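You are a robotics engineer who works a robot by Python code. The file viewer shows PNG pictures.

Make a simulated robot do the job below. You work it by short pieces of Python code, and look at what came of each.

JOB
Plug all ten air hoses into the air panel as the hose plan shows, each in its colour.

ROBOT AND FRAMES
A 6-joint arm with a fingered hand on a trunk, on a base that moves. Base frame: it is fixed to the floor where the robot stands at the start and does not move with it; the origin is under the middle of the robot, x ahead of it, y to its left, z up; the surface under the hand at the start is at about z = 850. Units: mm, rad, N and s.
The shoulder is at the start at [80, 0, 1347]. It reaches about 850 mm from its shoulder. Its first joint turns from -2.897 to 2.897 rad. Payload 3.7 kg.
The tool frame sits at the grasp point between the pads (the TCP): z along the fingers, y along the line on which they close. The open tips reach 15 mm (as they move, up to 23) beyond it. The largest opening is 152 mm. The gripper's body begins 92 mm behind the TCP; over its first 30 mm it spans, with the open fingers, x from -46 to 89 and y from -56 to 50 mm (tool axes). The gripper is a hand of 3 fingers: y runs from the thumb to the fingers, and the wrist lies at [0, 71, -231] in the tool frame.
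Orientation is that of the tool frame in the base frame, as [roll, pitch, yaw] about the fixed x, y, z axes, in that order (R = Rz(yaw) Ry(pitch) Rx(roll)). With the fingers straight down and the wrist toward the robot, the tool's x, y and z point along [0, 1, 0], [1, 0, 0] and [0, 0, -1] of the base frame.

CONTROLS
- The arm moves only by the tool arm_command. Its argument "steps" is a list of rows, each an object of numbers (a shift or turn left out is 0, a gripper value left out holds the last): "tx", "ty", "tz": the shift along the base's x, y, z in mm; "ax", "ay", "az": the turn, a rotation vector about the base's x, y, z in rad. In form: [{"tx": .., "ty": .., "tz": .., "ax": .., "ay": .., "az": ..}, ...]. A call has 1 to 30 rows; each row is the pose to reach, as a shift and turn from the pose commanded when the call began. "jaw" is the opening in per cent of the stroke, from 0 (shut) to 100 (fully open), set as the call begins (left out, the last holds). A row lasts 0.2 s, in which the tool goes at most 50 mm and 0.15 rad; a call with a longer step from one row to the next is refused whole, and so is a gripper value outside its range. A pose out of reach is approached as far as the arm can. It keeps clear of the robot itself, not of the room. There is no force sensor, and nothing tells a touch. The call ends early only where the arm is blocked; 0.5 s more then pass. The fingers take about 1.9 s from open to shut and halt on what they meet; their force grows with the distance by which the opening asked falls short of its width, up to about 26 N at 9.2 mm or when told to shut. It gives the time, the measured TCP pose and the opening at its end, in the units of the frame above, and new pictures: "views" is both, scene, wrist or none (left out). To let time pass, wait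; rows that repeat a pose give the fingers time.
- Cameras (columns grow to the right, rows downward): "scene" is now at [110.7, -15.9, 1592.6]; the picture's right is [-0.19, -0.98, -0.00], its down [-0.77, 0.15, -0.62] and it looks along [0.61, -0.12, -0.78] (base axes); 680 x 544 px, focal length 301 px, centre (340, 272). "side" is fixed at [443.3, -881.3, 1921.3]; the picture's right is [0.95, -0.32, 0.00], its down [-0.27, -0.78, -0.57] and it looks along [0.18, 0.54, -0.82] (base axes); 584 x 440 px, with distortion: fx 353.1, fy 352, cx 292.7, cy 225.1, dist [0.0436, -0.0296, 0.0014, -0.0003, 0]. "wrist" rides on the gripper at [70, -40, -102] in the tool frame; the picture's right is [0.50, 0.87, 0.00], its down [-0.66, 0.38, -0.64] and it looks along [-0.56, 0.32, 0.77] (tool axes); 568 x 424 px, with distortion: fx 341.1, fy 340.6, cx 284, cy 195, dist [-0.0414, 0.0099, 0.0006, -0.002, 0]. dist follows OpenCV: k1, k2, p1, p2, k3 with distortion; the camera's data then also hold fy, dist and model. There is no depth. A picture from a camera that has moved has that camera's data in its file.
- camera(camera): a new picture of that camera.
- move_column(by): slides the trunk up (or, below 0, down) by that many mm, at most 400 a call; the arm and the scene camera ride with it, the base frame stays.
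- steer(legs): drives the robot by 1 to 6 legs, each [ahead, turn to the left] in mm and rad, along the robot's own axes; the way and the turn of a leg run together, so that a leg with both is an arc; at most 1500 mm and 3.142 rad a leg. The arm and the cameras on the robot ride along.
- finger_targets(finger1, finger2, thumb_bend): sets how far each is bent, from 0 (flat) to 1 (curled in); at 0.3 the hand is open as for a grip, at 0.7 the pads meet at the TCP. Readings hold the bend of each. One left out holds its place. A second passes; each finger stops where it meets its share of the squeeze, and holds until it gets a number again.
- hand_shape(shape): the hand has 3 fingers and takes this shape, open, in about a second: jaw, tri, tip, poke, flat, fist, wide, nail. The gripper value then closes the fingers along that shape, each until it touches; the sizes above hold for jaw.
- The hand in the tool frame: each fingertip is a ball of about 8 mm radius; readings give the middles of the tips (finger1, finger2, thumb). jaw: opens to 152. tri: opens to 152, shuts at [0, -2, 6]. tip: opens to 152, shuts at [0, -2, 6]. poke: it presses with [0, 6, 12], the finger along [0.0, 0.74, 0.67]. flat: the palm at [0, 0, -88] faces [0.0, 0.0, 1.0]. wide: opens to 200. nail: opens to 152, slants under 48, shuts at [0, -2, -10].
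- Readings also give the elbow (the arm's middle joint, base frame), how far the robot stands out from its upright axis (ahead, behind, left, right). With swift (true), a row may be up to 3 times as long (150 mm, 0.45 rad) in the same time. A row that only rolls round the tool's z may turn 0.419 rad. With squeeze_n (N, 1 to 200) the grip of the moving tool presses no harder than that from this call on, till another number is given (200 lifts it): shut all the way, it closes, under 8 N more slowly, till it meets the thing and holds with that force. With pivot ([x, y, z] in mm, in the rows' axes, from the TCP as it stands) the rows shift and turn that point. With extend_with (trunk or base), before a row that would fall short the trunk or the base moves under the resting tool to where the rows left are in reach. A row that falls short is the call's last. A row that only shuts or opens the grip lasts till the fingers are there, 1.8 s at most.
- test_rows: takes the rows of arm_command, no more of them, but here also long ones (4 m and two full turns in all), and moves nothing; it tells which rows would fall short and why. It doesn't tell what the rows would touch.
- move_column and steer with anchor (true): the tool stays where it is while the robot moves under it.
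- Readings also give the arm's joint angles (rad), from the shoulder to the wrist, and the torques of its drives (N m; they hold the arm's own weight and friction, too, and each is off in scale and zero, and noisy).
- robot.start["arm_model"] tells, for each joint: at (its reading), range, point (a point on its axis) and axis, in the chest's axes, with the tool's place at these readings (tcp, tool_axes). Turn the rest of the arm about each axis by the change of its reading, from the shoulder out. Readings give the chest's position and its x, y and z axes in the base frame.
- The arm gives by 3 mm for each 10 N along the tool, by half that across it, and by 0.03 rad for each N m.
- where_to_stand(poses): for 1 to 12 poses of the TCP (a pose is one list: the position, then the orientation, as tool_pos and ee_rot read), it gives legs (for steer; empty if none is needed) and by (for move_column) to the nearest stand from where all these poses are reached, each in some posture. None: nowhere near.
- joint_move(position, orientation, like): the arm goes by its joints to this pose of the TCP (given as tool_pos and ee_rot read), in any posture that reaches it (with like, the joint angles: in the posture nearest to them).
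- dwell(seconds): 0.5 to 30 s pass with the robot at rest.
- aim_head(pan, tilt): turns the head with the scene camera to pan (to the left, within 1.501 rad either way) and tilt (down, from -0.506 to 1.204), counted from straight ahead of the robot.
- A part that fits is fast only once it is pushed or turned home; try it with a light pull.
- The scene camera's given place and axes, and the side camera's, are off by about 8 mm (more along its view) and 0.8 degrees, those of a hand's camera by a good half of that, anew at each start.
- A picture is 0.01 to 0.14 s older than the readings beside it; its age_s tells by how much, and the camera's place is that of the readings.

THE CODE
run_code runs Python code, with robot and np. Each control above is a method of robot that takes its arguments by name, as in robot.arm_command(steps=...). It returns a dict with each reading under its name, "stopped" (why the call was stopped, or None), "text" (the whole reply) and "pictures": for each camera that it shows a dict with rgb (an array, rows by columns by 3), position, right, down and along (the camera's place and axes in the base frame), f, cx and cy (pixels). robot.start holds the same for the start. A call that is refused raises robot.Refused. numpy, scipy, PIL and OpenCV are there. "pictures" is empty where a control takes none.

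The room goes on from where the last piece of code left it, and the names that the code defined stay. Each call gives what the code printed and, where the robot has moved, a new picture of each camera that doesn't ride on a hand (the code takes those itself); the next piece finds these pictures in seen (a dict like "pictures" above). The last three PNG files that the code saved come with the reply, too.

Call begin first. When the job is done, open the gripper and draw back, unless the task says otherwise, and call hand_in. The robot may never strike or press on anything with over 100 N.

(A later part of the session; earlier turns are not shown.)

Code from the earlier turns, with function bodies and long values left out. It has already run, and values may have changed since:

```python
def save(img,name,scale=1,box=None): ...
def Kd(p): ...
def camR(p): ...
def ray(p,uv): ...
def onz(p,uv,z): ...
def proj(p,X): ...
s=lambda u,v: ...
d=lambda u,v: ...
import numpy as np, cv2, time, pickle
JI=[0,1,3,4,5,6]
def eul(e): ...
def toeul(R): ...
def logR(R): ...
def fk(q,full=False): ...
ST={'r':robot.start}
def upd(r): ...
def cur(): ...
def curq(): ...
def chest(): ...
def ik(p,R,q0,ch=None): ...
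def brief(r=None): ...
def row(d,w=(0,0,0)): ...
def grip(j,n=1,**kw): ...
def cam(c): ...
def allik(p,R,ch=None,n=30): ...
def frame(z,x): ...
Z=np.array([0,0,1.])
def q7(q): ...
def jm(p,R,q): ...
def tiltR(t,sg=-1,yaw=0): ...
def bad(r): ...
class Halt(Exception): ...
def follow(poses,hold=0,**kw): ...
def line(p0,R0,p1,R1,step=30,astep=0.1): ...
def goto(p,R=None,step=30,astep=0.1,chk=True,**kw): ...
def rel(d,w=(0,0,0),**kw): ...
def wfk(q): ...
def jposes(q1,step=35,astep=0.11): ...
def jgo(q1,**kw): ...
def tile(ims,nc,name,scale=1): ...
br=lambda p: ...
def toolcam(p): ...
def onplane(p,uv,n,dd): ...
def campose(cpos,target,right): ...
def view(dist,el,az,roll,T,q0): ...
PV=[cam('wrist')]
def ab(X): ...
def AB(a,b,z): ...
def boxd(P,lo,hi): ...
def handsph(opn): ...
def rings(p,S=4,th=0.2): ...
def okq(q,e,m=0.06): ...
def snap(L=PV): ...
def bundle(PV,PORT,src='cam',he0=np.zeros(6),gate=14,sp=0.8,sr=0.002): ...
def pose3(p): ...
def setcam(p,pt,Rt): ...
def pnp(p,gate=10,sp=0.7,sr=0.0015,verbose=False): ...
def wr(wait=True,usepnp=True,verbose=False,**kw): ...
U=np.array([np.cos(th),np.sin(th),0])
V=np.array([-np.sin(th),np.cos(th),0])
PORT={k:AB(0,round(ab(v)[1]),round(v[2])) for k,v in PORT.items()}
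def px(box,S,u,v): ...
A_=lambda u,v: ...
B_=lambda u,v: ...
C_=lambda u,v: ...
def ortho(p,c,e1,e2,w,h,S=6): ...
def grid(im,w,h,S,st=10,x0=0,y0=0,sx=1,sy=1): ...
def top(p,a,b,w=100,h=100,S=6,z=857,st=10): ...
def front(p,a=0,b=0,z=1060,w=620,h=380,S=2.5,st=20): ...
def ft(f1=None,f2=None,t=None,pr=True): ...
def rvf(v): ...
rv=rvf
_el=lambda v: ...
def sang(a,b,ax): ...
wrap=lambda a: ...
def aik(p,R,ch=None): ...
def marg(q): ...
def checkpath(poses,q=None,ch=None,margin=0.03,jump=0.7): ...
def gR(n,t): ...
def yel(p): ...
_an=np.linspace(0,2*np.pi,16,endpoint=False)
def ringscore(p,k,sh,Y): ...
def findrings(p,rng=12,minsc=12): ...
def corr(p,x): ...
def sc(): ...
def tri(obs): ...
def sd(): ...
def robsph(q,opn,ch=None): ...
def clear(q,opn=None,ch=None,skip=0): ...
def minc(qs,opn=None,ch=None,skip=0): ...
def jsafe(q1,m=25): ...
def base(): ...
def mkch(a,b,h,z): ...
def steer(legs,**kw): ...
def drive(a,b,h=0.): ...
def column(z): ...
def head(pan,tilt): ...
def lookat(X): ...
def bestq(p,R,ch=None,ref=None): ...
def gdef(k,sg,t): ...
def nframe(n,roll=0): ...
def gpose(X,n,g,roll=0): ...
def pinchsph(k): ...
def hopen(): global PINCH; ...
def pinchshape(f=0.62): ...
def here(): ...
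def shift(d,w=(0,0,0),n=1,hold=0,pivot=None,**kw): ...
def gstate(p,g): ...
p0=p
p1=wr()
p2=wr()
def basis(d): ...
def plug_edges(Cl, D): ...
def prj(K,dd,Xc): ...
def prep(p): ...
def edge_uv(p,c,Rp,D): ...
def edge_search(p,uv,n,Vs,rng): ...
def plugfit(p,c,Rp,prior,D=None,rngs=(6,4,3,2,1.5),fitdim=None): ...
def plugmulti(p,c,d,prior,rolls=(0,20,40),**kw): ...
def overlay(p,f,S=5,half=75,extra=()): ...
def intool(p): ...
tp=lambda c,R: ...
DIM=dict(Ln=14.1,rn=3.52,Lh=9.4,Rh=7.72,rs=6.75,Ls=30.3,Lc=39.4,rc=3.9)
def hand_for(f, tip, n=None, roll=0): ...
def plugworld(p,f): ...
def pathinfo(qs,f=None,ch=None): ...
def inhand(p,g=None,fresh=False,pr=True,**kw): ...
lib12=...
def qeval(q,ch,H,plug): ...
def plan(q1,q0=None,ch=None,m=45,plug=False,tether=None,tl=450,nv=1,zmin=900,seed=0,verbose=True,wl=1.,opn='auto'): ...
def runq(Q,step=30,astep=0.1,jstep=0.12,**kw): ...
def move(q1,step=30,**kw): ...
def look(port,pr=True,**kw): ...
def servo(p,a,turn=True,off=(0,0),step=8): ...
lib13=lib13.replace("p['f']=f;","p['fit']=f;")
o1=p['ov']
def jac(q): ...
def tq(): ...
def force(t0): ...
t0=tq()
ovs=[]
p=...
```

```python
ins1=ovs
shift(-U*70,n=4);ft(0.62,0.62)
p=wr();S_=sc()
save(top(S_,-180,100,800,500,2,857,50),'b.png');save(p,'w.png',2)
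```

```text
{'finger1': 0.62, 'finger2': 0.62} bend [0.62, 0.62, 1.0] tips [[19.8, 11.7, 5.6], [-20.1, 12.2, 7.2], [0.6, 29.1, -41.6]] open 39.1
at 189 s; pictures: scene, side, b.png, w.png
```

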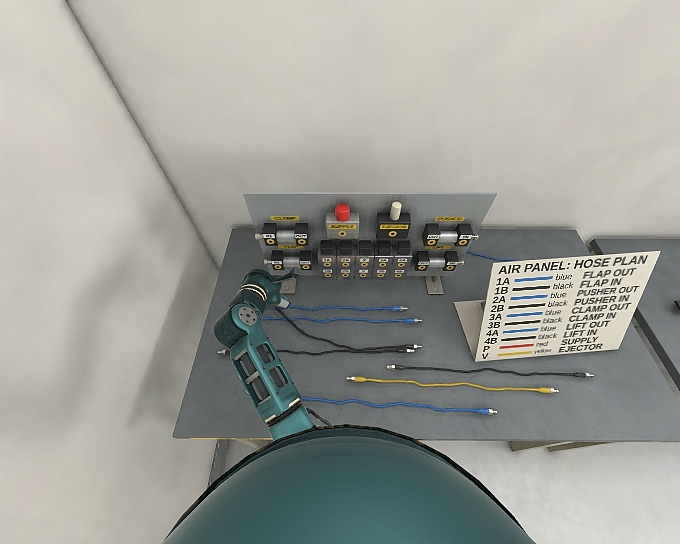

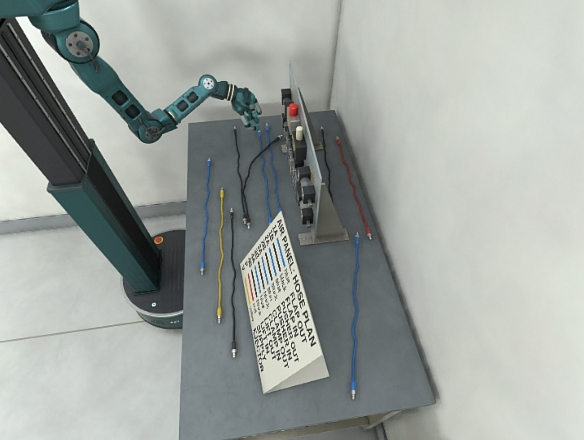

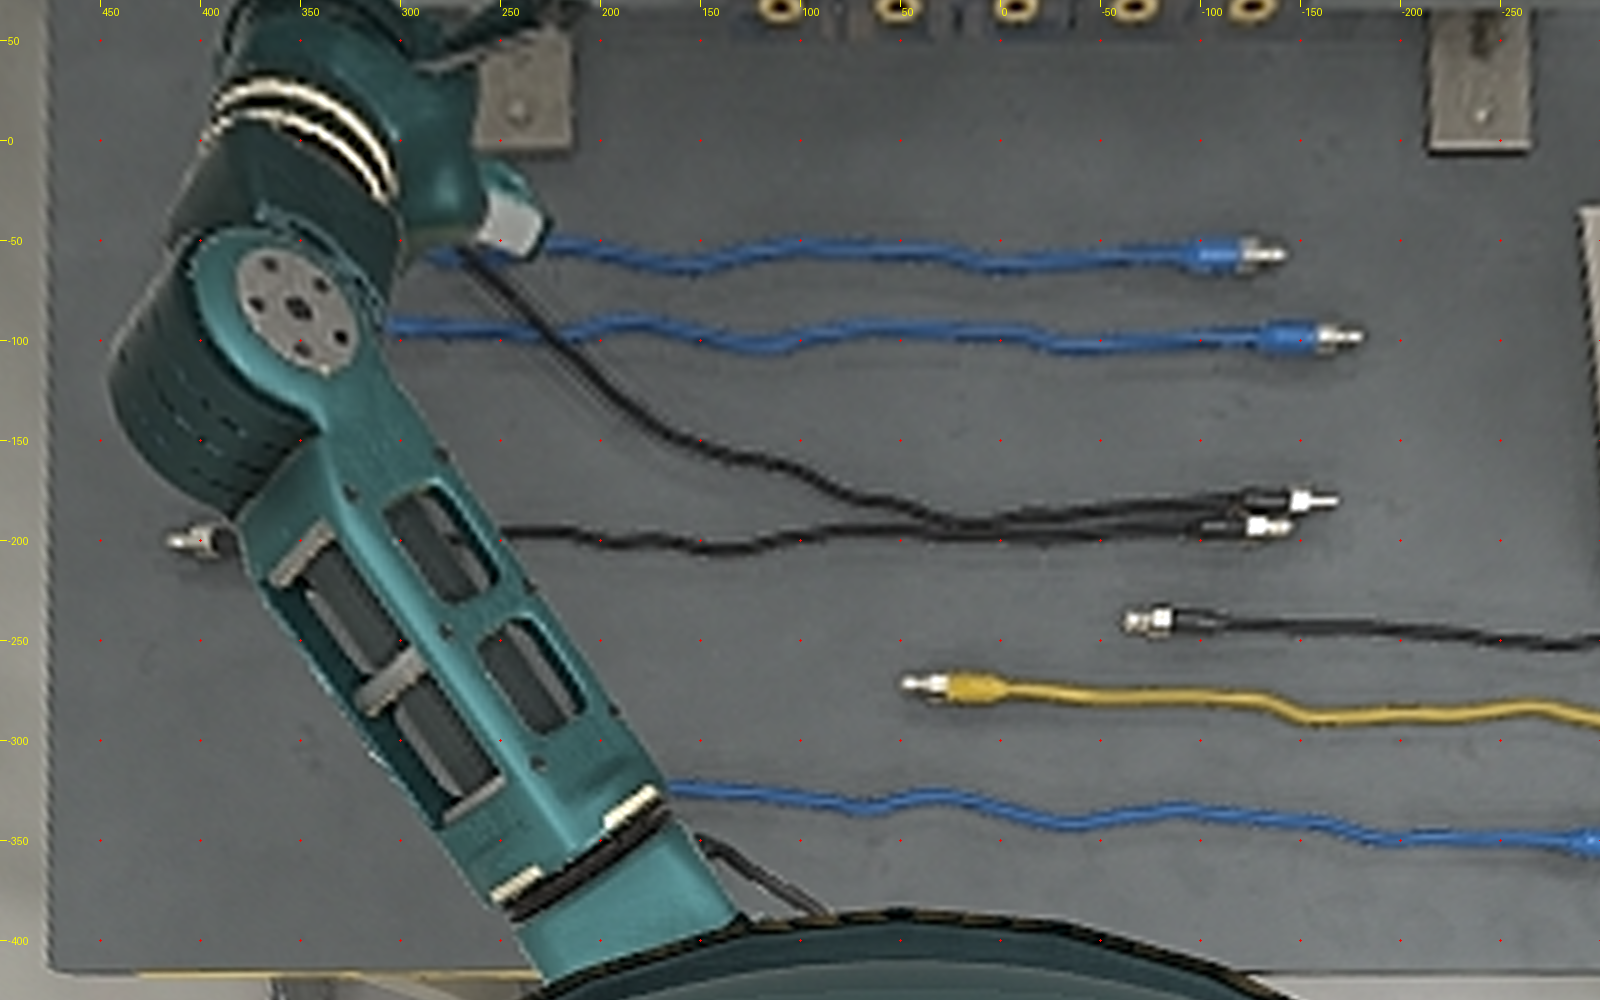

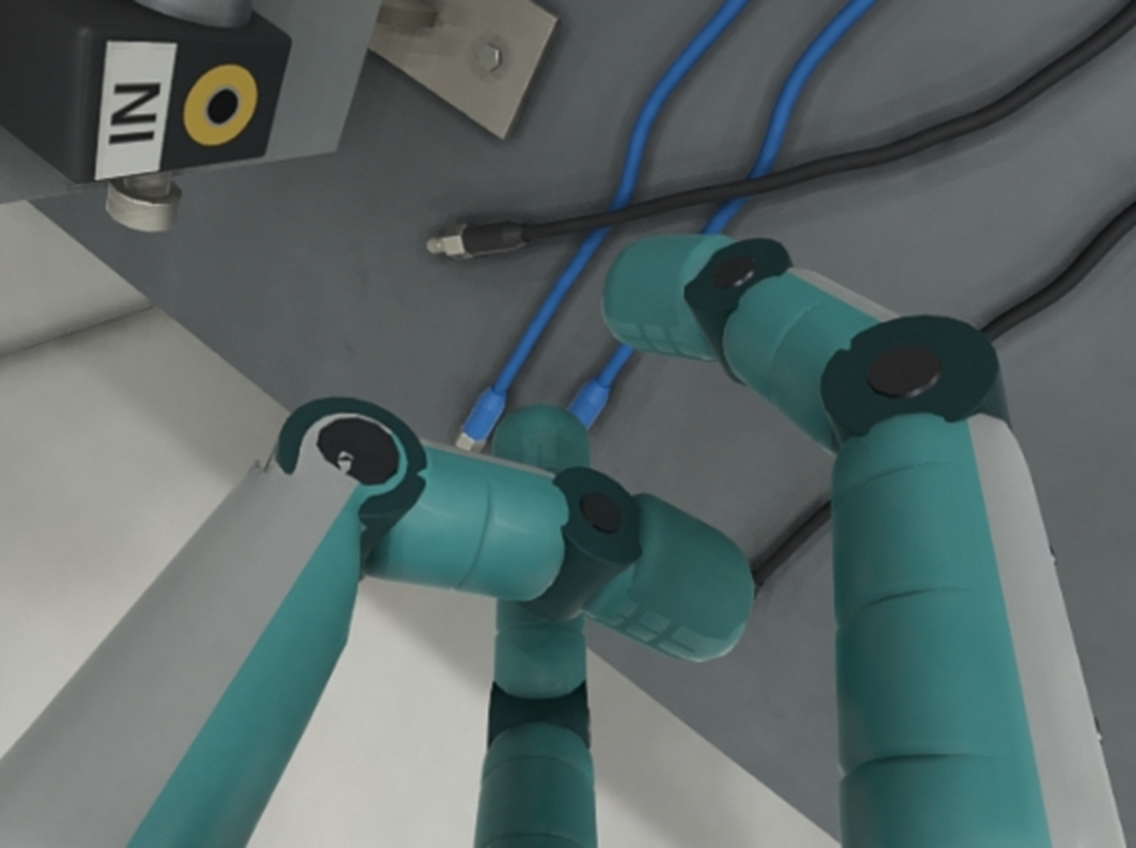

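```python
lib14=r'''
def ontable(p,tip,rear,z=856.8,sz=0.3,sp=0.03,rngs=(8,5,3,2,1.5),pr=True):
    # tip, rear: rough (a,b) of the nipple's tip and of a point behind on the axis
    t=AB(tip[0],tip[1],z);d=t-AB(rear[0],rear[1],z);d/=np.linalg.norm(d)
    f=plugmulti(p,t-d*DIM['Ln'],d,lambda c,R:np.r_[(c[2]-z)/sz,R[2,2]/sp],rngs=rngs)
    f['ov']=overlay(p,f,4,75);f['yaw']=np.arctan2(f['d']@V,f['d']@U)
    if pr: print('table plug c',ab(f['c']).round(1),'yaw %.1f pitch %.1f score %.2f n %d'%(np.degrees(f['yaw']),np.degrees(f['d'][2]),f['score'],f['n']))
    return f
def retable(p,f,**kw): return ontable(p,ab(f['c']+f['d']*DIM['Ln']),ab(f['c']),**kw)
def nyaw(y): return U*np.cos(y)+V*np.sin(y)
def pixab(p,u,v,S=2,z=856.8): return ab(onz(p,((u+.5)/S-.5,(v+.5)/S-.5),z))[:2]
'''
open('lib14.py','w').write(lib14); exec(lib14)
ft_=ontable(p,pixab(p,426,246),pixab(p,525,234),rngs=(3,2,1.5));save(ft_['ov'],'a.png')
n=nyaw(ft_['yaw']);X=ft_['c']-n*23
for tdeg in(40,48):
  g=gdef(2,1,np.radians(tdeg))
  for a0 in(-630,-560,-500):
    for z in(1300,1350,1400,1450):
        ch=mkch(a0,60,0,z);print(tdeg,a0,z,[(q.round(2),round(marg(q),2),minc([q],None,ch,12)) for q in aik(*gpose(X,n,g),ch) if marg(q)>0])
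```

```text
table plug c [ -3.4 316.1 856.7] yaw 40.5 pitch -1.3 score 0.63 n 78
40 -630 1300 [(array([-0.29,  0.28,  1.48,  0.87, -0.56,  2.28]), np.float64(0.72), (np.float64(-17.410145851902588), 'panel')), (array([-0.29,  0.28,  1.48, -2.27,  0.56, -0.86]), np.float64(0.4), (np.float64(-17.47524646455556), 'panel'))]
40 -630 1350 [(array([-0.29,  0.29,  1.28,  1.17, -0.45,  1.94]), np.float64(0.83), (np.float64(-17.418207576838967), 'panel')), (array([-0.29,  0.29,  1.28, -1.98,  0.45, -1.2 ]), np.float64(0.51), (np.float64(-17.47239476820255), 'panel'))]
40 -630 1400 [(array([-0.29,  0.34,  1.01,  1.64, -0.41,  1.42]), np.float64(0.56), (np.float64(-17.44133194061743), 'panel')), (array([-0.29,  0.34,  1.01, -1.5 ,  0.41, -1.72]), np.float64(0.55), (np.float64(-17.45722317905083), 'panel'))]
40 -630 1450 [(array([-0.29,  0.47,  0.56,  2.23, -0.53,  0.76]), np.float64(0.11), (np.float64(-17.48302721666289), 'panel')), (array([-0.29,  0.47,  0.56, -0.91,  0.53, -2.38]), np.float64(0.11), (np.float64(-17.431358358145463), 'panel'))]
40 -560 1300 [(array([-0.35,  0.09,  1.75,  0.7 , -0.57,  2.45]), np.float64(0.55), (np.float64(-17.406935516381644), 'panel')), (array([-0.35,  0.09,  1.75, -2.44,  0.56, -0.69]), np.float64(0.4), (np.float64(-17.47623541322231), 'panel'))]
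40 -560 1350 [(array([-0.35,  0.08,  1.56,  0.96, -0.44,  2.16]), np.float64(0.84), (np.float64(-17.410204138860465), 'panel')), (array([-0.35,  0.08,  1.56, -2.18,  0.44, -0.98]), np.float64(0.52), (np.float64(-17.477183478206964), 'panel'))]
40 -560 1400 [(array([-0.35,  0.11,  1.34,  1.4 , -0.36,  1.69]), np.float64(0.89), (np.float64(-17.42560152007153), 'panel')), (array([-0.35,  0.11,  1.34, -1.74,  0.36, -1.45]), np.float64(0.6), (np.float64(-17.46727380961981), 'panel'))]
40 -560 1450 [(array([-0.35,  0.17,  1.05,  1.98, -0.39,  1.07]), np.float64(0.6), (np.float64(-17.457977400118622), 'panel')), (array([-0.35,  0.17,  1.05, -1.16,  0.39, -2.07]), np.float64(0.57), (np.float64(-17.44243612138631), 'panel'))]
40 -500 1300 [(array([-0.42, -0.07,  1.93,  0.57, -0.54,  2.59]), np.float64(0.41), (np.float64(-17.40790431139139), 'panel')), (array([-0.42, -0.07,  1.93, -2.57,  0.54, -0.55]), np.float64(0.29), (np.float64(-17.4801544425812), 'panel'))]
40 -500 1350 [(array([-0.42, -0.08,  1.75,  0.81, -0.39,  2.32]), np.float64(0.68), (np.float64(-17.40835018789261), 'panel')), (array([-0.42, -0.08,  1.75, -2.33,  0.39, -0.82]), np.float64(0.53), (np.float64(-17.483520019976204), 'panel'))]
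40 -500 1400 [(array([-0.42, -0.06,  1.54,  1.28, -0.29,  1.83]), np.float64(1.03), (np.float64(-17.42043140948802), 'panel')), (array([-0.42, -0.06,  1.54, -1.86,  0.29, -1.32]), np.float64(0.67), (np.float64(-17.47583670964741), 'panel'))]
40 -500 1450 [(array([-0.42, -0.01,  1.28,  1.96, -0.3 ,  1.11]), np.float64(0.83), (np.float64(-17.45418309542391), 'panel')), (array([-0.42, -0.01,  1.28, -1.18,  0.3 , -2.03]), np.float64(0.66), (np.float64(-17.447370517819042), 'panel'))]
48 -630 1300 [(array([-0.27,  0.23,  1.44,  1.28, -0.46,  1.88]), np.float64(0.99), (np.float64(-5.171109192346133), 'panel')), (array([-0.27,  0.23,  1.44, -1.86,  0.46, -1.26]), np.float64(0.5), (np.float64(-5.228962400269145), 'panel'))]
48 -630 1350 [(array([-0.27,  0.25,  1.22,  1.69, -0.44,  1.42]), np.float64(0.77), (np.float64(-5.189567522785715), 'panel')), (array([-0.27,  0.25,  1.22, -1.45,  0.44, -1.72]), np.float64(0.52), (np.float64(-5.21673488503829), 'panel'))]
48 -630 1400 [(array([-0.27,  0.32,  0.91,  2.13, -0.52,  0.93]), np.float64(0.46), (np.float64(-5.218140362520911), 'panel')), (array([-0.27,  0.32,  0.91, -1.02,  0.52, -2.21]), np.float64(0.44), (np.float64(-5.19764864892039), 'panel'))]
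48 -630 1450 []
48 -560 1300 [(array([-0.33,  0.03,  1.7 ,  1.1 , -0.43,  2.06]), np.float64(0.86), (np.float64(-5.165316929349581), 'panel')), (array([-0.33,  0.03,  1.7 , -2.04,  0.43, -1.08]), np.float64(0.53), (np.float64(-5.233241360424387), 'panel'))]
48 -560 1350 [(array([-0.33,  0.04,  1.5 ,  1.55, -0.38,  1.58]), np.float64(1.05), (np.float64(-5.179948240761684), 'panel')), (array([-0.33,  0.04,  1.5 , -1.6 ,  0.38, -1.56]), np.float64(0.58), (np.float64(-5.223517507588911), 'panel'))]
48 -560 1400 [(array([-0.33,  0.08,  1.25,  2.02, -0.42,  1.07]), np.float64(0.8), (np.float64(-5.206248257720516), 'panel')), (array([-0.33,  0.08,  1.25, -1.12,  0.42, -2.08]), np.float64(0.54), (np.float64(-5.203412267029329), 'panel'))]
48 -560 1450 [(array([-0.33,  0.17,  0.92,  2.39, -0.57,  0.65]), np.float64(0.47), (np.float64(-5.233617260767083), 'panel')), (array([-0.33,  0.17,  0.92, -0.75,  0.57, -2.49]), np.float64(0.39), (np.float64(-5.184939399571643), 'panel'))]
48 -500 1300 [(array([-0.4 , -0.13,  1.88,  0.98, -0.37,  2.18]), np.float64(0.69), (np.float64(-5.1645995162199565), 'panel')), (array([-0.4 , -0.13,  1.88, -2.16,  0.37, -0.96]), np.float64(0.59), (np.float64(-5.239582391685417), 'panel'))]
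48 -500 1350 [(array([-0.4 , -0.12,  1.68,  1.5 , -0.3 ,  1.64]), np.float64(0.89), (np.float64(-5.1785903014891534), 'panel')), (array([-0.4 , -0.12,  1.68, -1.64,  0.3 , -1.51]), np.float64(0.66), (np.float64(-5.229809979994272), 'panel'))]
48 -500 1400 [(array([-0.4 , -0.09,  1.45,  2.07, -0.35,  1.03]), np.float64(0.79), (np.float64(-5.207589572147967), 'panel')), (array([-0.4 , -0.09,  1.45, -1.07,  0.35, -2.11]), np.float64(0.61), (np.float64(-5.205525440038116), 'panel'))]
48 -500 1450 [(array([-0.4 , -0.01,  1.16,  2.45, -0.49,  0.62]), np.float64(0.41), (np.float64(-5.233173954273928), 'panel')), (array([-0.4 , -0.01,  1.16, -0.69,  0.49, -2.52]), np.float64(0.47), (np.float64(-5.185758575787865), 'panel'))]
at 189 s; pictures: a.png
```

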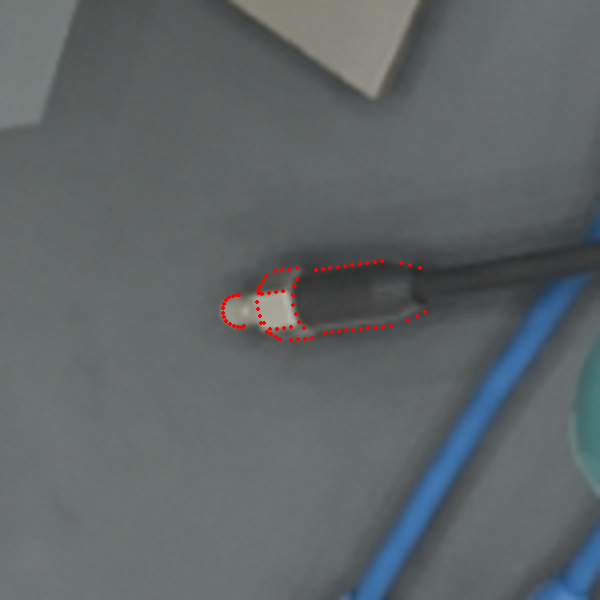

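```python
gB=gdef(2,-1,np.radians(40))
for z in(1300,1350,1400,1470):
    ch=mkch(*base()[:3],z);print(z,[(q.round(2),round(marg(q),2),minc([q],None,ch,12)) for dz in(0,60) for q in aik(*gpose(X+Z*dz,n,gB),ch) if marg(q)>0])
steer([[70,0]]) if False else None
```

```text
1300 [(array([-0.36,  0.6 ,  1.25,  0.  , -1.85, -0.34]), np.float64(0.15), (np.float64(14.357371063898313), 'table'))]
1350 [(array([-0.36,  0.59,  1.08,  0.  , -1.67, -0.34]), np.float64(0.33), (np.float64(14.35826284587722), 'table')), (array([-0.36,  0.61,  1.28,  0.  , -1.89, -0.34]), np.float64(0.12), (np.float64(23.82530820364898), 'panel'))]
1400 [(array([-0.36,  0.62,  0.83,  0.  , -1.45, -0.34]), np.float64(0.38), (np.float64(14.358220780089823), 'table')), (array([-0.36,  0.59,  1.12,  0.  , -1.71, -0.34]), np.float64(0.3), (np.float64(23.828464280954925), 'panel'))]
1470 [(array([-0.36,  0.64,  0.76,  0.  , -1.4 , -0.34]), np.float64(0.31), (np.float64(23.831242121587394), 'panel'))]
at 189 s; pictures: none, as the robot has not moved
```

```python
shift(-U*40+Z*80,n=4) if checkpath(line(*cur(),cur()[0]-U*40+Z*80,cur()[1]))[0] else print('no lift')
column(1400);brief()
q=bestq(*gpose(X+Z*90-n*30,n,gB));print(q)
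move(q,m=40);goto(*gpose(X+Z*25,n,gB),step=20);brief()
p=wr();save(p,'w.png',2);ft_=retable(p,ft_);save(ft_['ov'],'a.png')
```

```text
no lift
t 190.0 pos [699.5, 248.1, 936.5] rot [-2.645, -0.001, -1.822] open 38.0 q [-0.59   0.147  1.698  2.339  0.922  0.84 ] chestz 1402.4 stop None
[-0.336  0.503  1.382  0.    -1.885 -0.363]
plan ok True min clr 22 len 202 zmax 947 
!! None [('out of reach, approached as far as the arm can', "row 12 (row 12: the arm can't take that pose from this posture; short by 7.0 mm and 0.122 rad)")]
t 192.6 pos [724.6, 232.5, 944.6] rot [-2.247, -0.217, -1.383] open 38.0 q [-0.377 -0.017  1.614  2.025  0.009  0.899] chestz 1402.4 stop None
Traceback (most recent call last):
  File "code48", line 4, in <module>
    move(q,m=40);goto(*gpose(X+Z*25,n,gB),step=20);brief()
    ~~~~^^^^^^^^
Halt
at 193 s; pictures: scene, side
```

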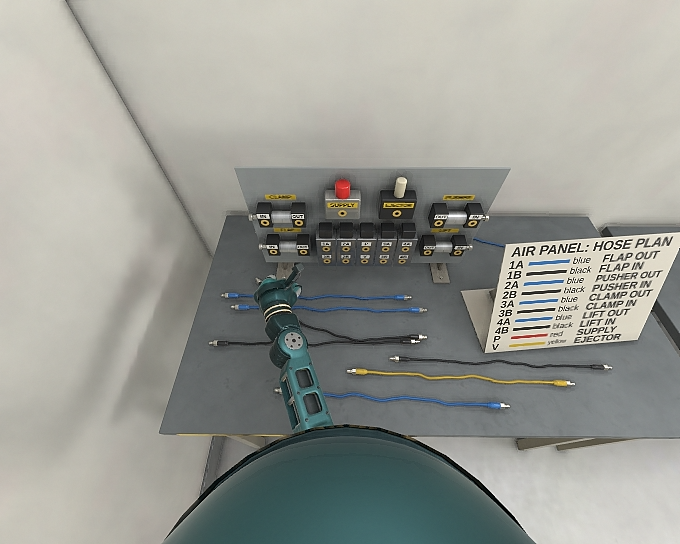

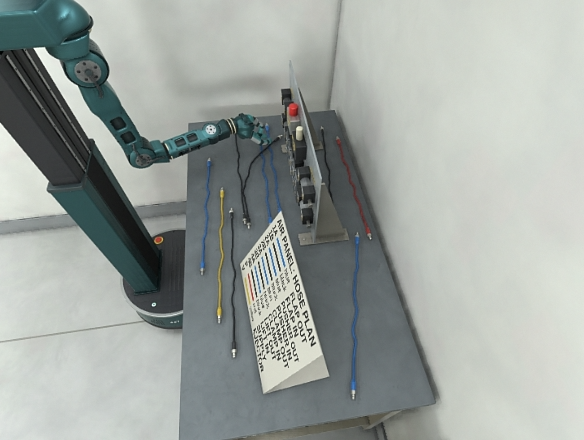

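```python
lib12=lib12.replace("        if plug: r+=","        Qa=np.vstack([q0,Q,q1]);r.append(np.diff(Qa[:,3])*np.exp(-((Qa[1:,4]+Qa[:-1,4])/2/0.3)**2)*25)\n        if plug: r+=")
lib12=lib12.replace('''def move(q1,step=30,**kw):
    ok,Q=plan(q1,**kw)
    if not ok and kw.get('nv',1)==1: kw['nv']=2;ok,Q=plan(q1,**kw)
    if not ok: raise Halt()
    return runq(Q,step=step)''','''def move(q1,step=30,**kw):
    for att in range(3):
        if (curq()[4]*q1[4]<0 or abs(curq()[4])<0.2) and 'nv' not in kw: kw['nv']=2
        ok,Q=plan(q1,**kw)
        if not ok and kw.get('nv',1)<3: kw['nv']=kw.get('nv',1)+1;ok,Q=plan(q1,**kw)
        if not ok: raise Halt()
        try: return runq(Q,step=step)
        except Halt:
            if ST['r'].get('stopped') or abs(curq()[4])>0.25 or att==2: raise
            qq=curq();qq[4]=0.22*np.sign(q1[4]);dz=wfk(qq)[0]-wfk(curq())[0]
            if minc([qq],hopen())[0]<12: raise
            jgo(qq)''')
open('lib12.py','w').write(lib12); exec(lib12)
qq=curq();qq[4]=-0.4;qq[1]-=0.05;pathinfo([curq(),qq]);jgo(qq);brief()
move(q,m=40);goto(*gpose(X+Z*25,n,gB),step=20);brief()
p=wr();save(p,'w.png',2);ft_=retable(p,ft_);save(ft_['ov'],'a.png')
```

```text
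[-32. 246. 943.] yaw 24 pitch 11 roll 12 q [-0.38 -0.02  1.61  2.02  0.01  0.9 ] clr 52 panel
[-85. 329. 963.] yaw 45 pitch 18 roll 14 q [-0.38 -0.07  1.61  2.02 -0.4   0.9 ] clr 88 table
t 194.0 pos [693.3, 310.6, 962.7] rot [-2.114, -0.242, -1.046] open 38.0 q [-0.375 -0.065  1.618  2.009 -0.401  0.913] chestz 1402.4 stop None
plan ok True min clr 23 len 112 zmax 961 
t 204.2 pos [773.2, 284.8, 881.3] rot [2.436, 0.002, 2.094] open 37.8 q [-0.356  0.597  0.974  0.    -1.566 -0.346] chestz 1402.4 stop None
table plug c [ -0.  316.7 856.8] yaw 43.8 pitch 1.7 score 0.47 n 55
at 205 s; pictures: scene, side, w.png, a.png
```

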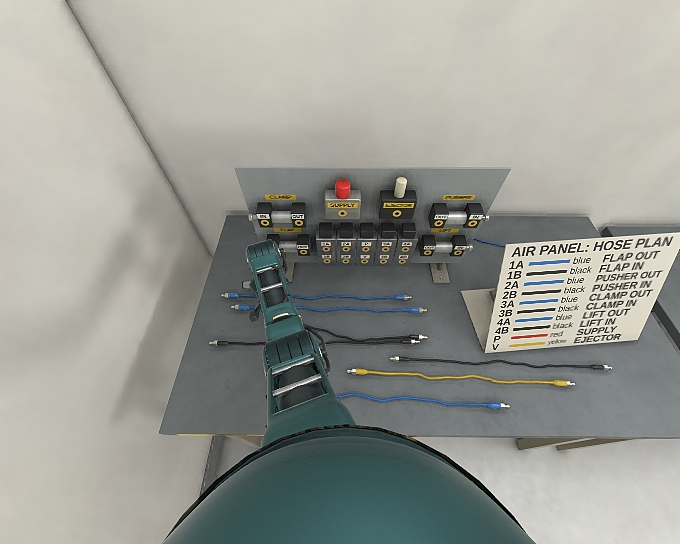

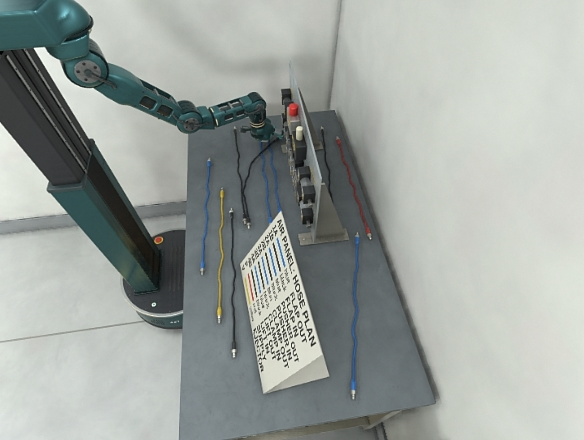

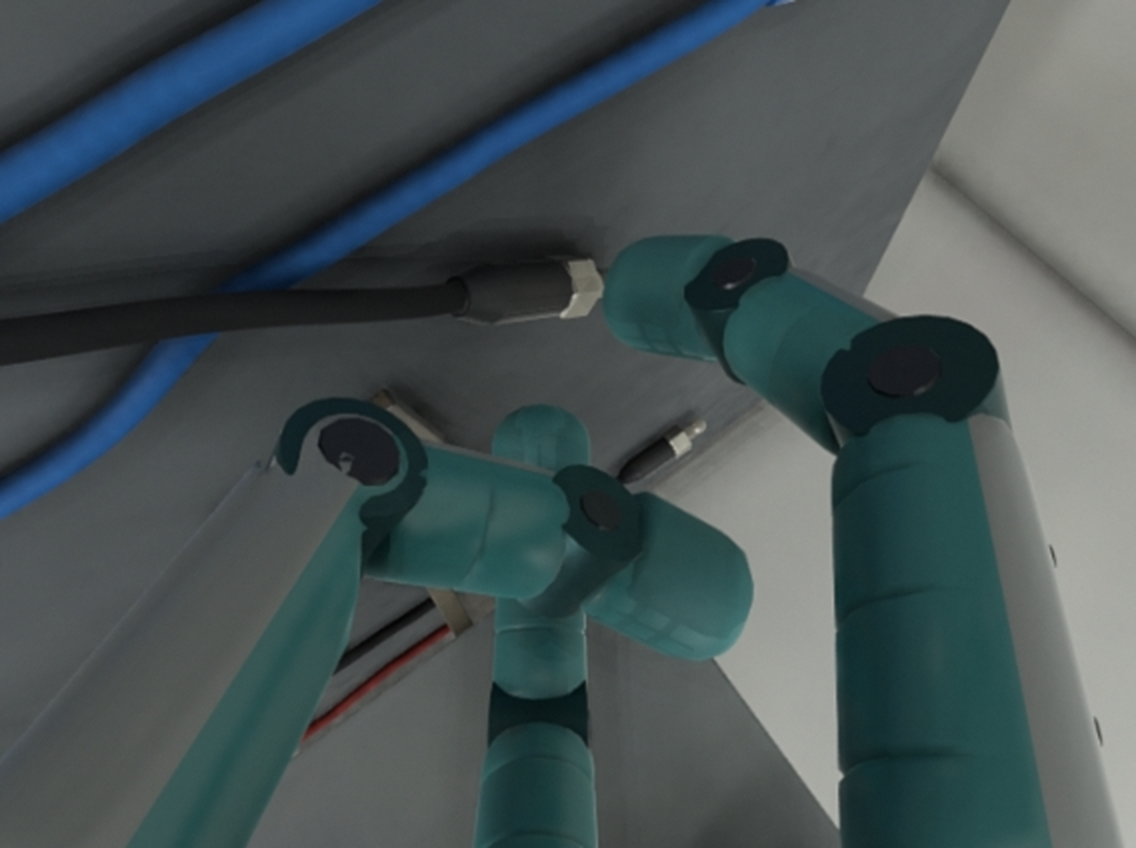

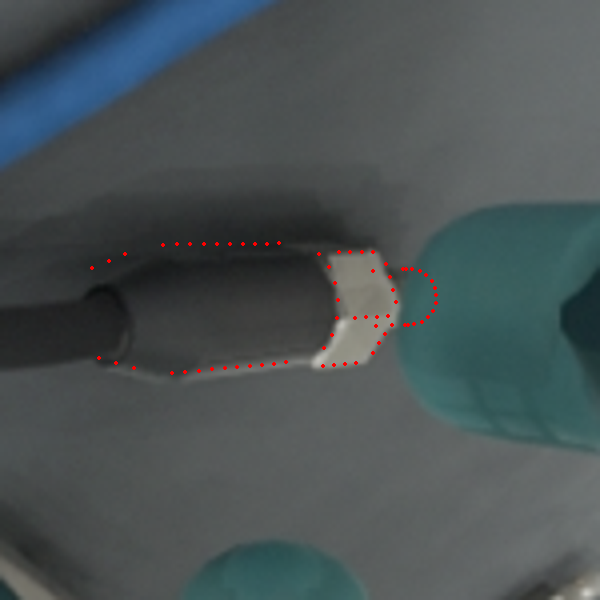

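```python
n=nyaw(np.radians(41.5));X=AB(-2.2,316.3,857)-n*23
goto(*gpose(X+Z*8,n,gB),step=6);p=wr();t0=tq();print(gstate(p,gB)[0])
def tipz(p): return (p['tp']+np.array(p['st']['fingertips'])[:2]@p['tR'].T)[:,2]
for i in range(12):
    shift([0,0,-1.5],hold=1);p=wr(False);F=force(t0);print(gstate(p,gB)[0],tipz(p),F)
    if F[2]<-4: break
pb0=p
ft(0.8,0.8);p=wr();print(gstate(p,gB)[0],tipz(p),force(t0));pb1=p
tile([pb0['rgb'][70:290,170:420],pb1['rgb'][70:290,170:420]],2,'w.png',3.5)
```

```text
[-18.978 301.159 865.253]
[-19.001 301.429 864.091] [866.792 865.711] [ 0.508  0.4   -0.744]
[-18.89  301.027 862.371] [865.058 864.001] [-0.264  0.008  0.243]
[-18.409 300.501 862.083] [864.782 863.704] [ 0.1    0.197 -0.394]
[-18.466 300.614 859.834] [862.526 861.462] [ 0.156  0.311 -0.412]
[-18.739 300.81  858.923] [861.579 860.591] [ 0.271  0.298 -3.085]
[-19.228 300.951 858.38 ] [861.029 860.601] [-0.699 -0.187 -3.24 ]
[-19.051 299.954 859.196] [860.994 861.378] [ 1.257  1.028 -8.082]
{'finger1': 0.8, 'finger2': 0.8} bend [0.64, 0.65, 1.0] tips [[15.6, 9.2, 6.5], [-17.0, 9.1, 6.4], [-0.1, 28.6, -40.4]] open 38.0
[-17.617 300.718 860.906] [861.305 860.372] [ -0.339   0.659 -10.296]
at 213 s; pictures: scene, side, w.png
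```

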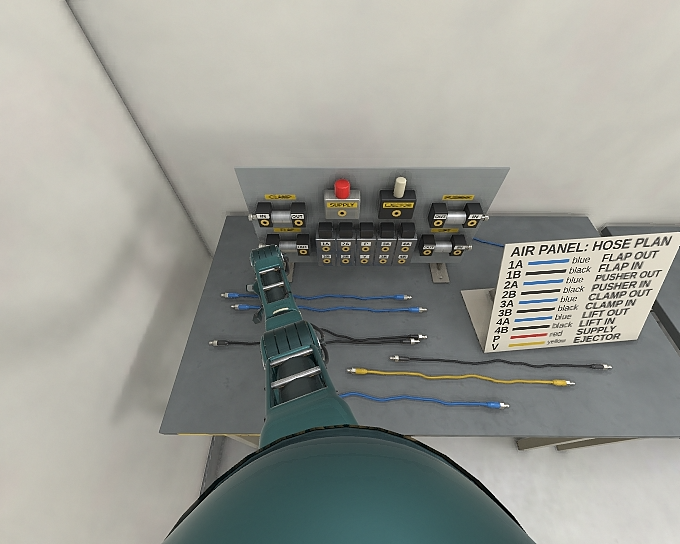

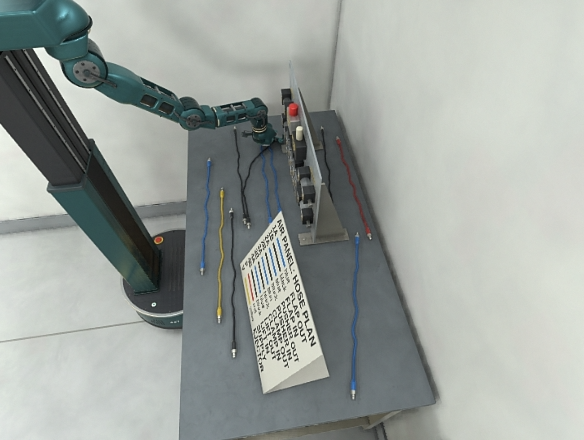

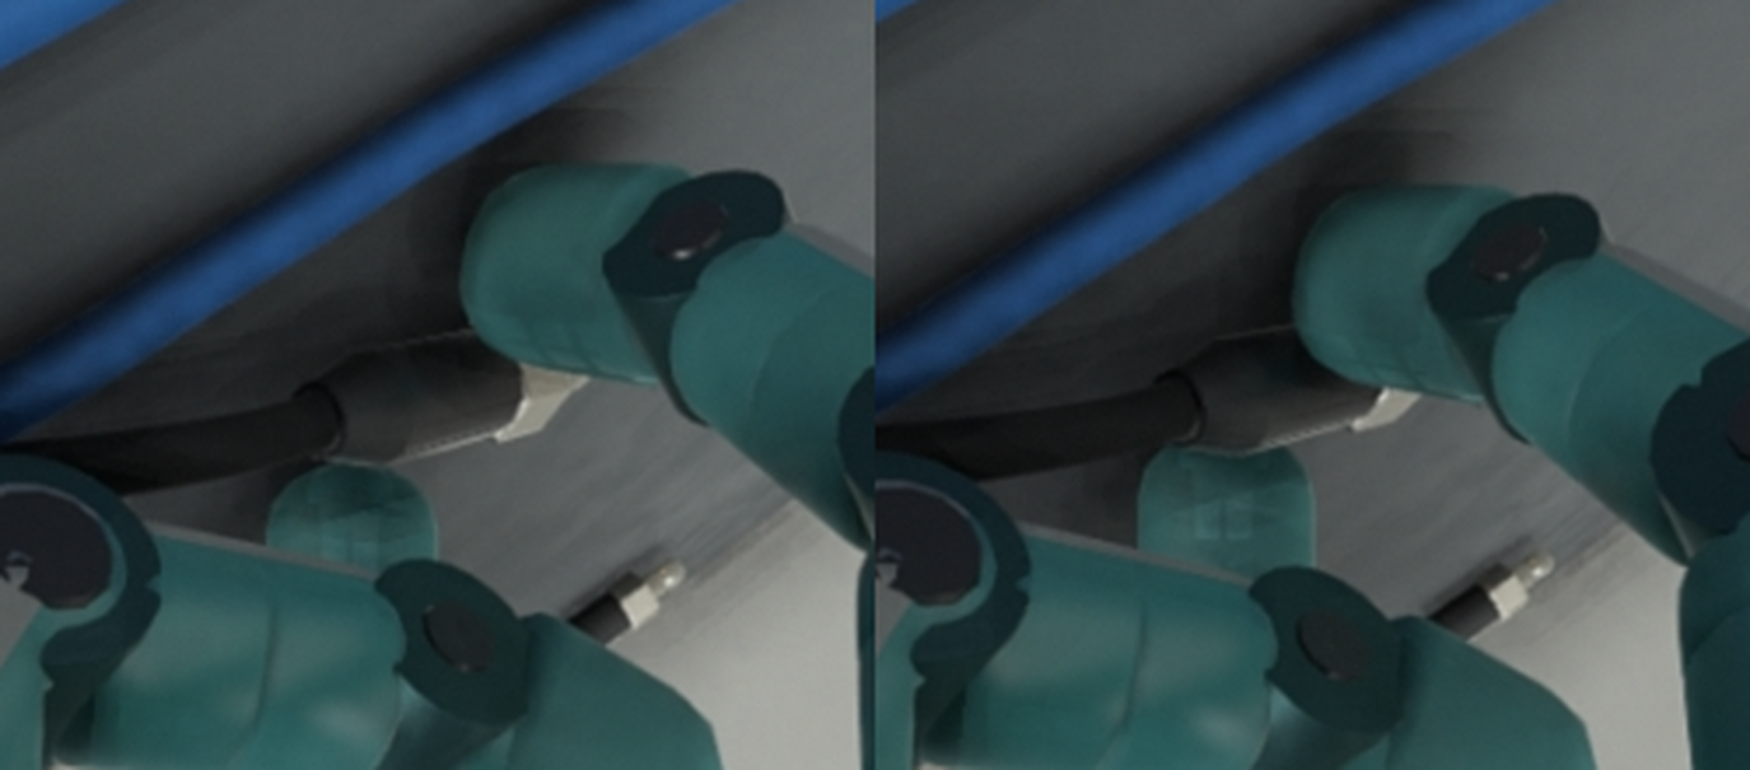

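```python
shift([0,0,2],hold=1);print(force(t0))
# plane sweep on the blue hoses' centre lines and on the plugs, from the calibrated far views
def blueness(im): im=im.astype(float);return np.clip(im[...,2]-im[...,0]-25,0,60)*(im[...,2]>im[...,1]*1.25)
def centre(p,a,b,z):
    im=blueness(ortho(p,AB(a,b,z),-V,-U,12,24,4));w=im.sum(1)
    if w.sum()<20000 or w[0]+w[-1]>50: return np.nan
    return a+12-((np.arange(96)+.5)/4@w)/w.sum()
for a,b in[(-57,-60),(-57,0),(-57,60),(-57,120),(-97,-60),(-97,40),(-97,-100),(-57,200),(-95,200),(-54,330)]:
    A=[];B=[]
    for p_ in PV+[p0,p1,p2]:
        c0=centre(p_,a,b,854)
        if np.isfinite(c0): cp=ab(p_['position']);A.append([1,(c0-cp[0])/(cp[2]-854)]);B.append(c0)
    if len(A)>2:
        A=np.array(A);s_=np.linalg.lstsq(A,np.array(B),rcond=None)[0];print(a,b,len(A),'slope range',A[:,1].min().round(2),A[:,1].max().round(2),'z',(854+s_[1]).round(2),'res',(A@s_-B).std().round(2))
for nm,(a,b,y) in dict(b1=(-57.5,-129,-90),b2=(-99,-167,-90)).items():
    obs=[]
    for i,p_ in enumerate(PV):
        uv=proj(p_,AB(a,b,858))[0]
        if not(25<uv[0]<540 and 20<uv[1]<400): continue
        f=plugmulti(p_,AB(a,b,858),-V,lambda c,R:np.r_[(c[2]-858)/0.1,R[2,2]/0.005],rngs=(2,1.5,1.5),rolls=(0,30))
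        if f['score']>0.55 and f['n']>60: obs.append((p_,proj(p_,f['c']-5*f['d'])[0]))
    X_,e=tri(obs);print(nm,len(obs),ab(X_),e)
```

```text
[-1.03   1.755 -8.236]
-57 -60 10 slope range 0.48 1.0 z 856.41 res 0.14
-57 0 10 slope range 0.47 0.98 z 853.49 res 0.14
-57 60 10 slope range 0.49 1.0 z 853.87 res 0.1
-57 120 9 slope range 0.49 1.0 z 853.8 res 0.06
-97 -60 7 slope range 0.36 0.74 z 855.94 res 0.23
-97 40 9 slope range 0.38 0.86 z 853.63 res 0.09
-97 -100 5 slope range 0.36 0.56 z 855.77 res 0.08
-57 200 7 slope range 0.49 0.69 z 852.63 res 0.17
b1 5 [ -56.783 -123.358  856.991] [0.177 0.107 0.066 0.172 0.266]
b2 4 [ -98.542 -161.17   857.28 ] [0.12  0.372 0.232 0.184]
at 214 s; pictures: scene, side
```

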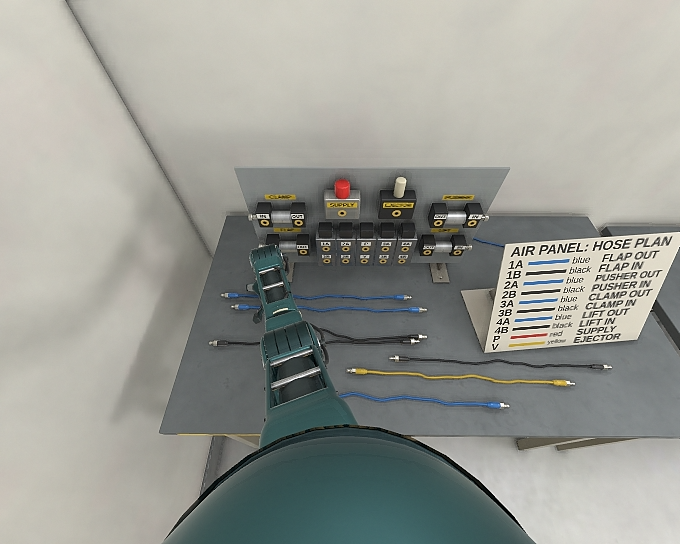

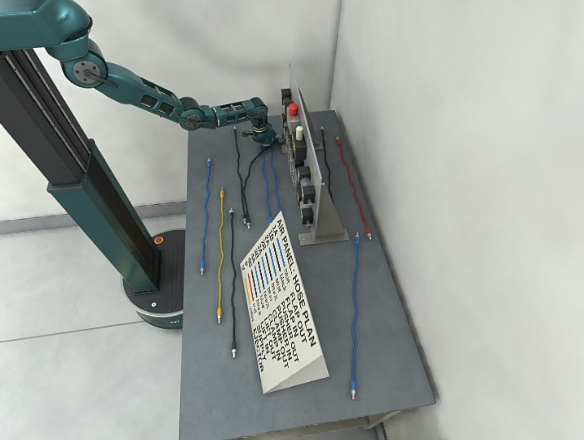

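```python
for i in range(6):
    shift([0,0,1],hold=1);F=force(t0);p=wr(False);print(F,tipz(p),ST['r']['fingertips'][:2])
    if F[2]>-3: break
ft(0.8,0.8);p=wr();print(gstate(p,gB)[0],tipz(p),force(t0));pb1=p
shift([0,0,25],n=5);p=wr();print(ST['r']['fingertips'])
tile([pb1['rgb'][70:290,170:420],p['rgb'][70:290,170:420]],2,'w.png',3.5)
```

```text
[-1.677  0.174 -7.995] [860.936 861.538] [[14.5, 8.6, 8.6], [-13.2, 8.3, 7.6]]
[ 0.476  0.848 -9.449] [861.774 859.838] [[12.8, 8.7, 8.9], [-13.2, 6.4, 9.5]]
[ 0.492 -0.327 -6.446] [858.825 861.065] [[11.4, 6.2, 11.0], [-13.5, 8.2, 9.6]]
[ 0.843  1.629 -6.803] [860.649 860.266] [[13.1, 7.1, 9.9], [-13.1, 6.4, 9.8]]
[ 0.87   0.828 -7.261] [859.821 860.288] [[13.5, 7.5, 12.4], [-11.6, 6.6, 11.0]]
[-1.067  0.143 -3.954] [861.226 860.454] [[12.5, 8.0, 11.2], [-11.6, 6.6, 11.0]]
{'finger1': 0.8, 'finger2': 0.8} bend [0.65, 0.65, 0.99] tips [[13.3, 7.5, 9.7], [-12.4, 7.1, 10.0], [-0.1, 28.6, -40.4]] open 40.7
[-18.712 300.629 863.705] [860.542 859.949] [-0.879 -0.635 -3.169]
[[13.3, 7.5, 9.7], [-12.4, 7.1, 10.0], [-0.1, 28.6, -40.4]]
at 229 s; pictures: scene, side, w.png
```

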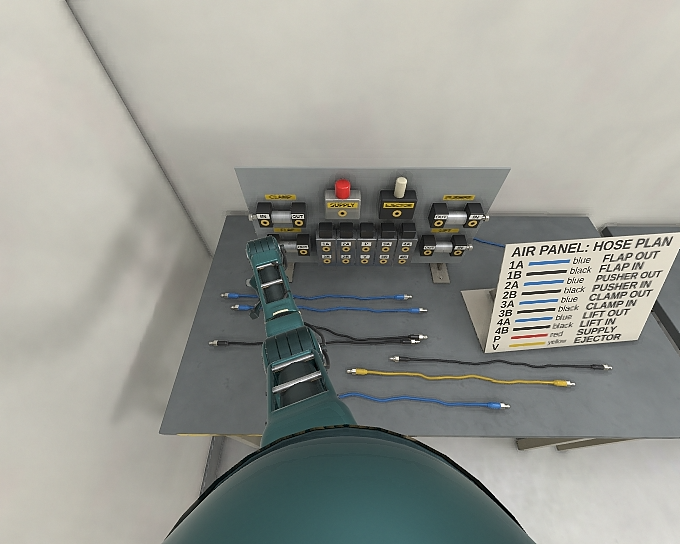

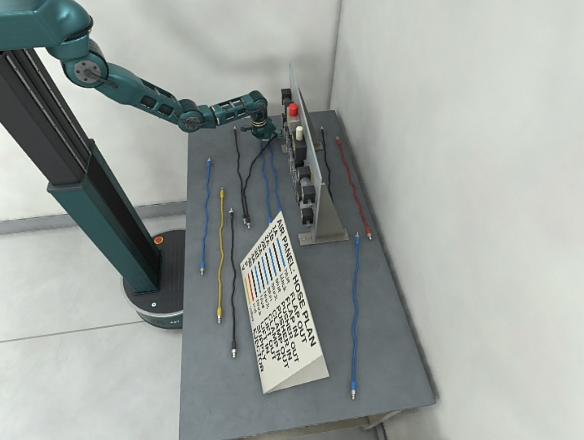

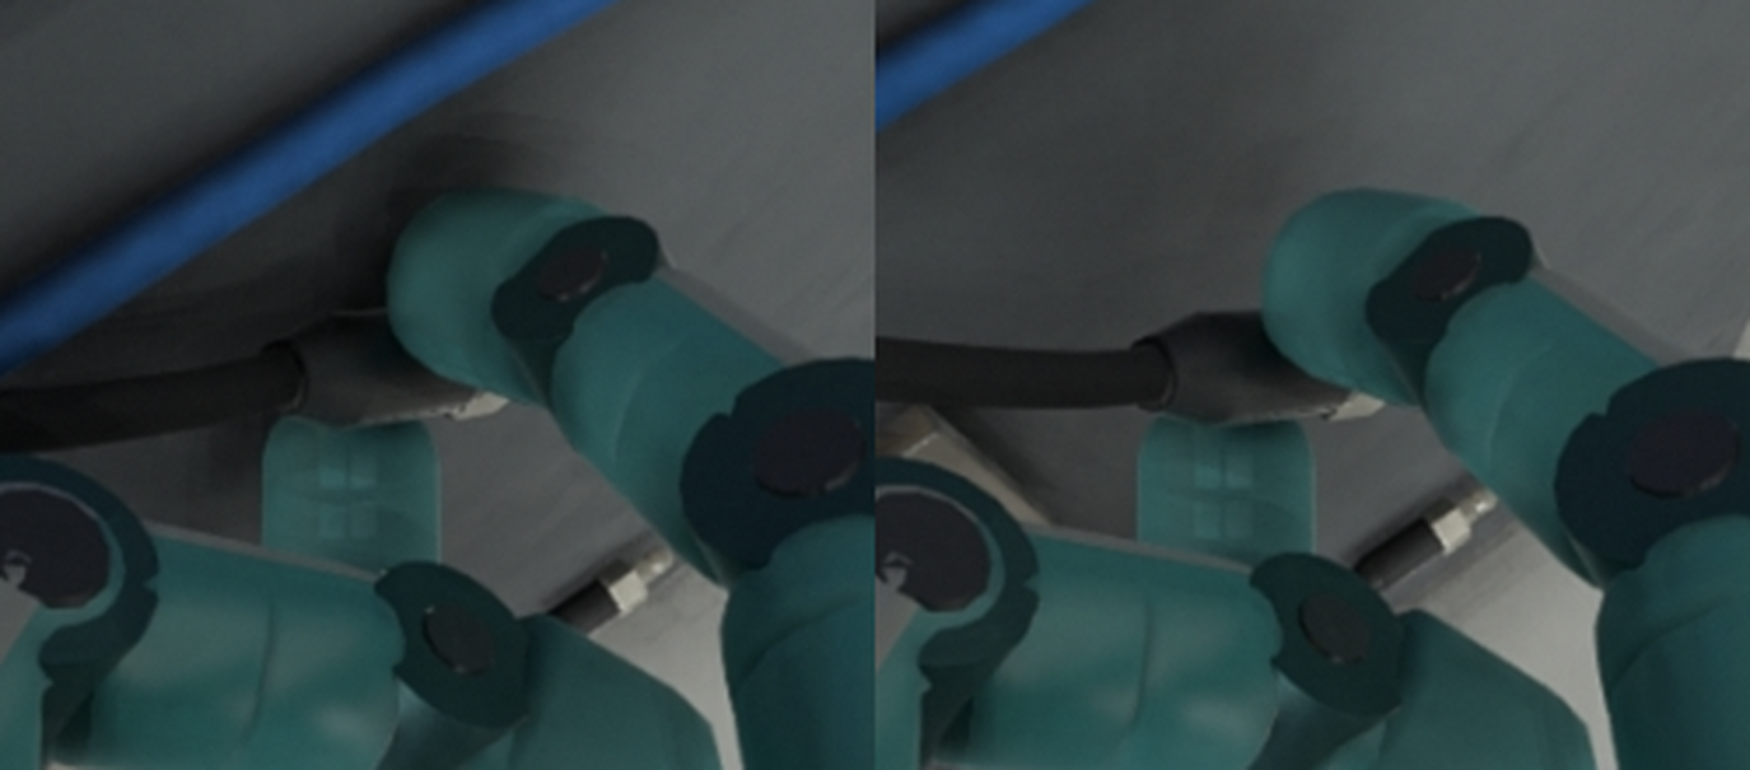

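```python
def putdown(X,n,g,open_=0.6,lift=40):
    goto(*gpose(X+Z*30,n,g),step=15,astep=0.08);goto(*gpose(X+Z*9,n,g),step=7);upd(robot.dwell(seconds=0.5));t0=tq()
    for i in range(8):
        shift([0,0,-1.5],hold=1)
        if force(t0)[2]<-1.5: break
    ft(open_,open_,pr=False);shift([0,0,lift],n=3)
rel(-n*30+Z*15,step=15)
n2=nyaw(np.radians(75));X2=AB(-145,300,857)
putdown(X2,n2,gB);brief()
p=wr();save(p,'w.png',2);save(top(sc(),-180,100,800,500,2,857,50),'b.png')
```

```text
t 237.1 pos [656.6, 301.8, 902.8] rot [2.448, 0.001, 2.697] open 38.7 q [-0.346  0.333  1.501 -0.003 -1.836 -0.958] chestz 1401.3 stop None
at 238 s; pictures: scene, side, w.png, b.png
```

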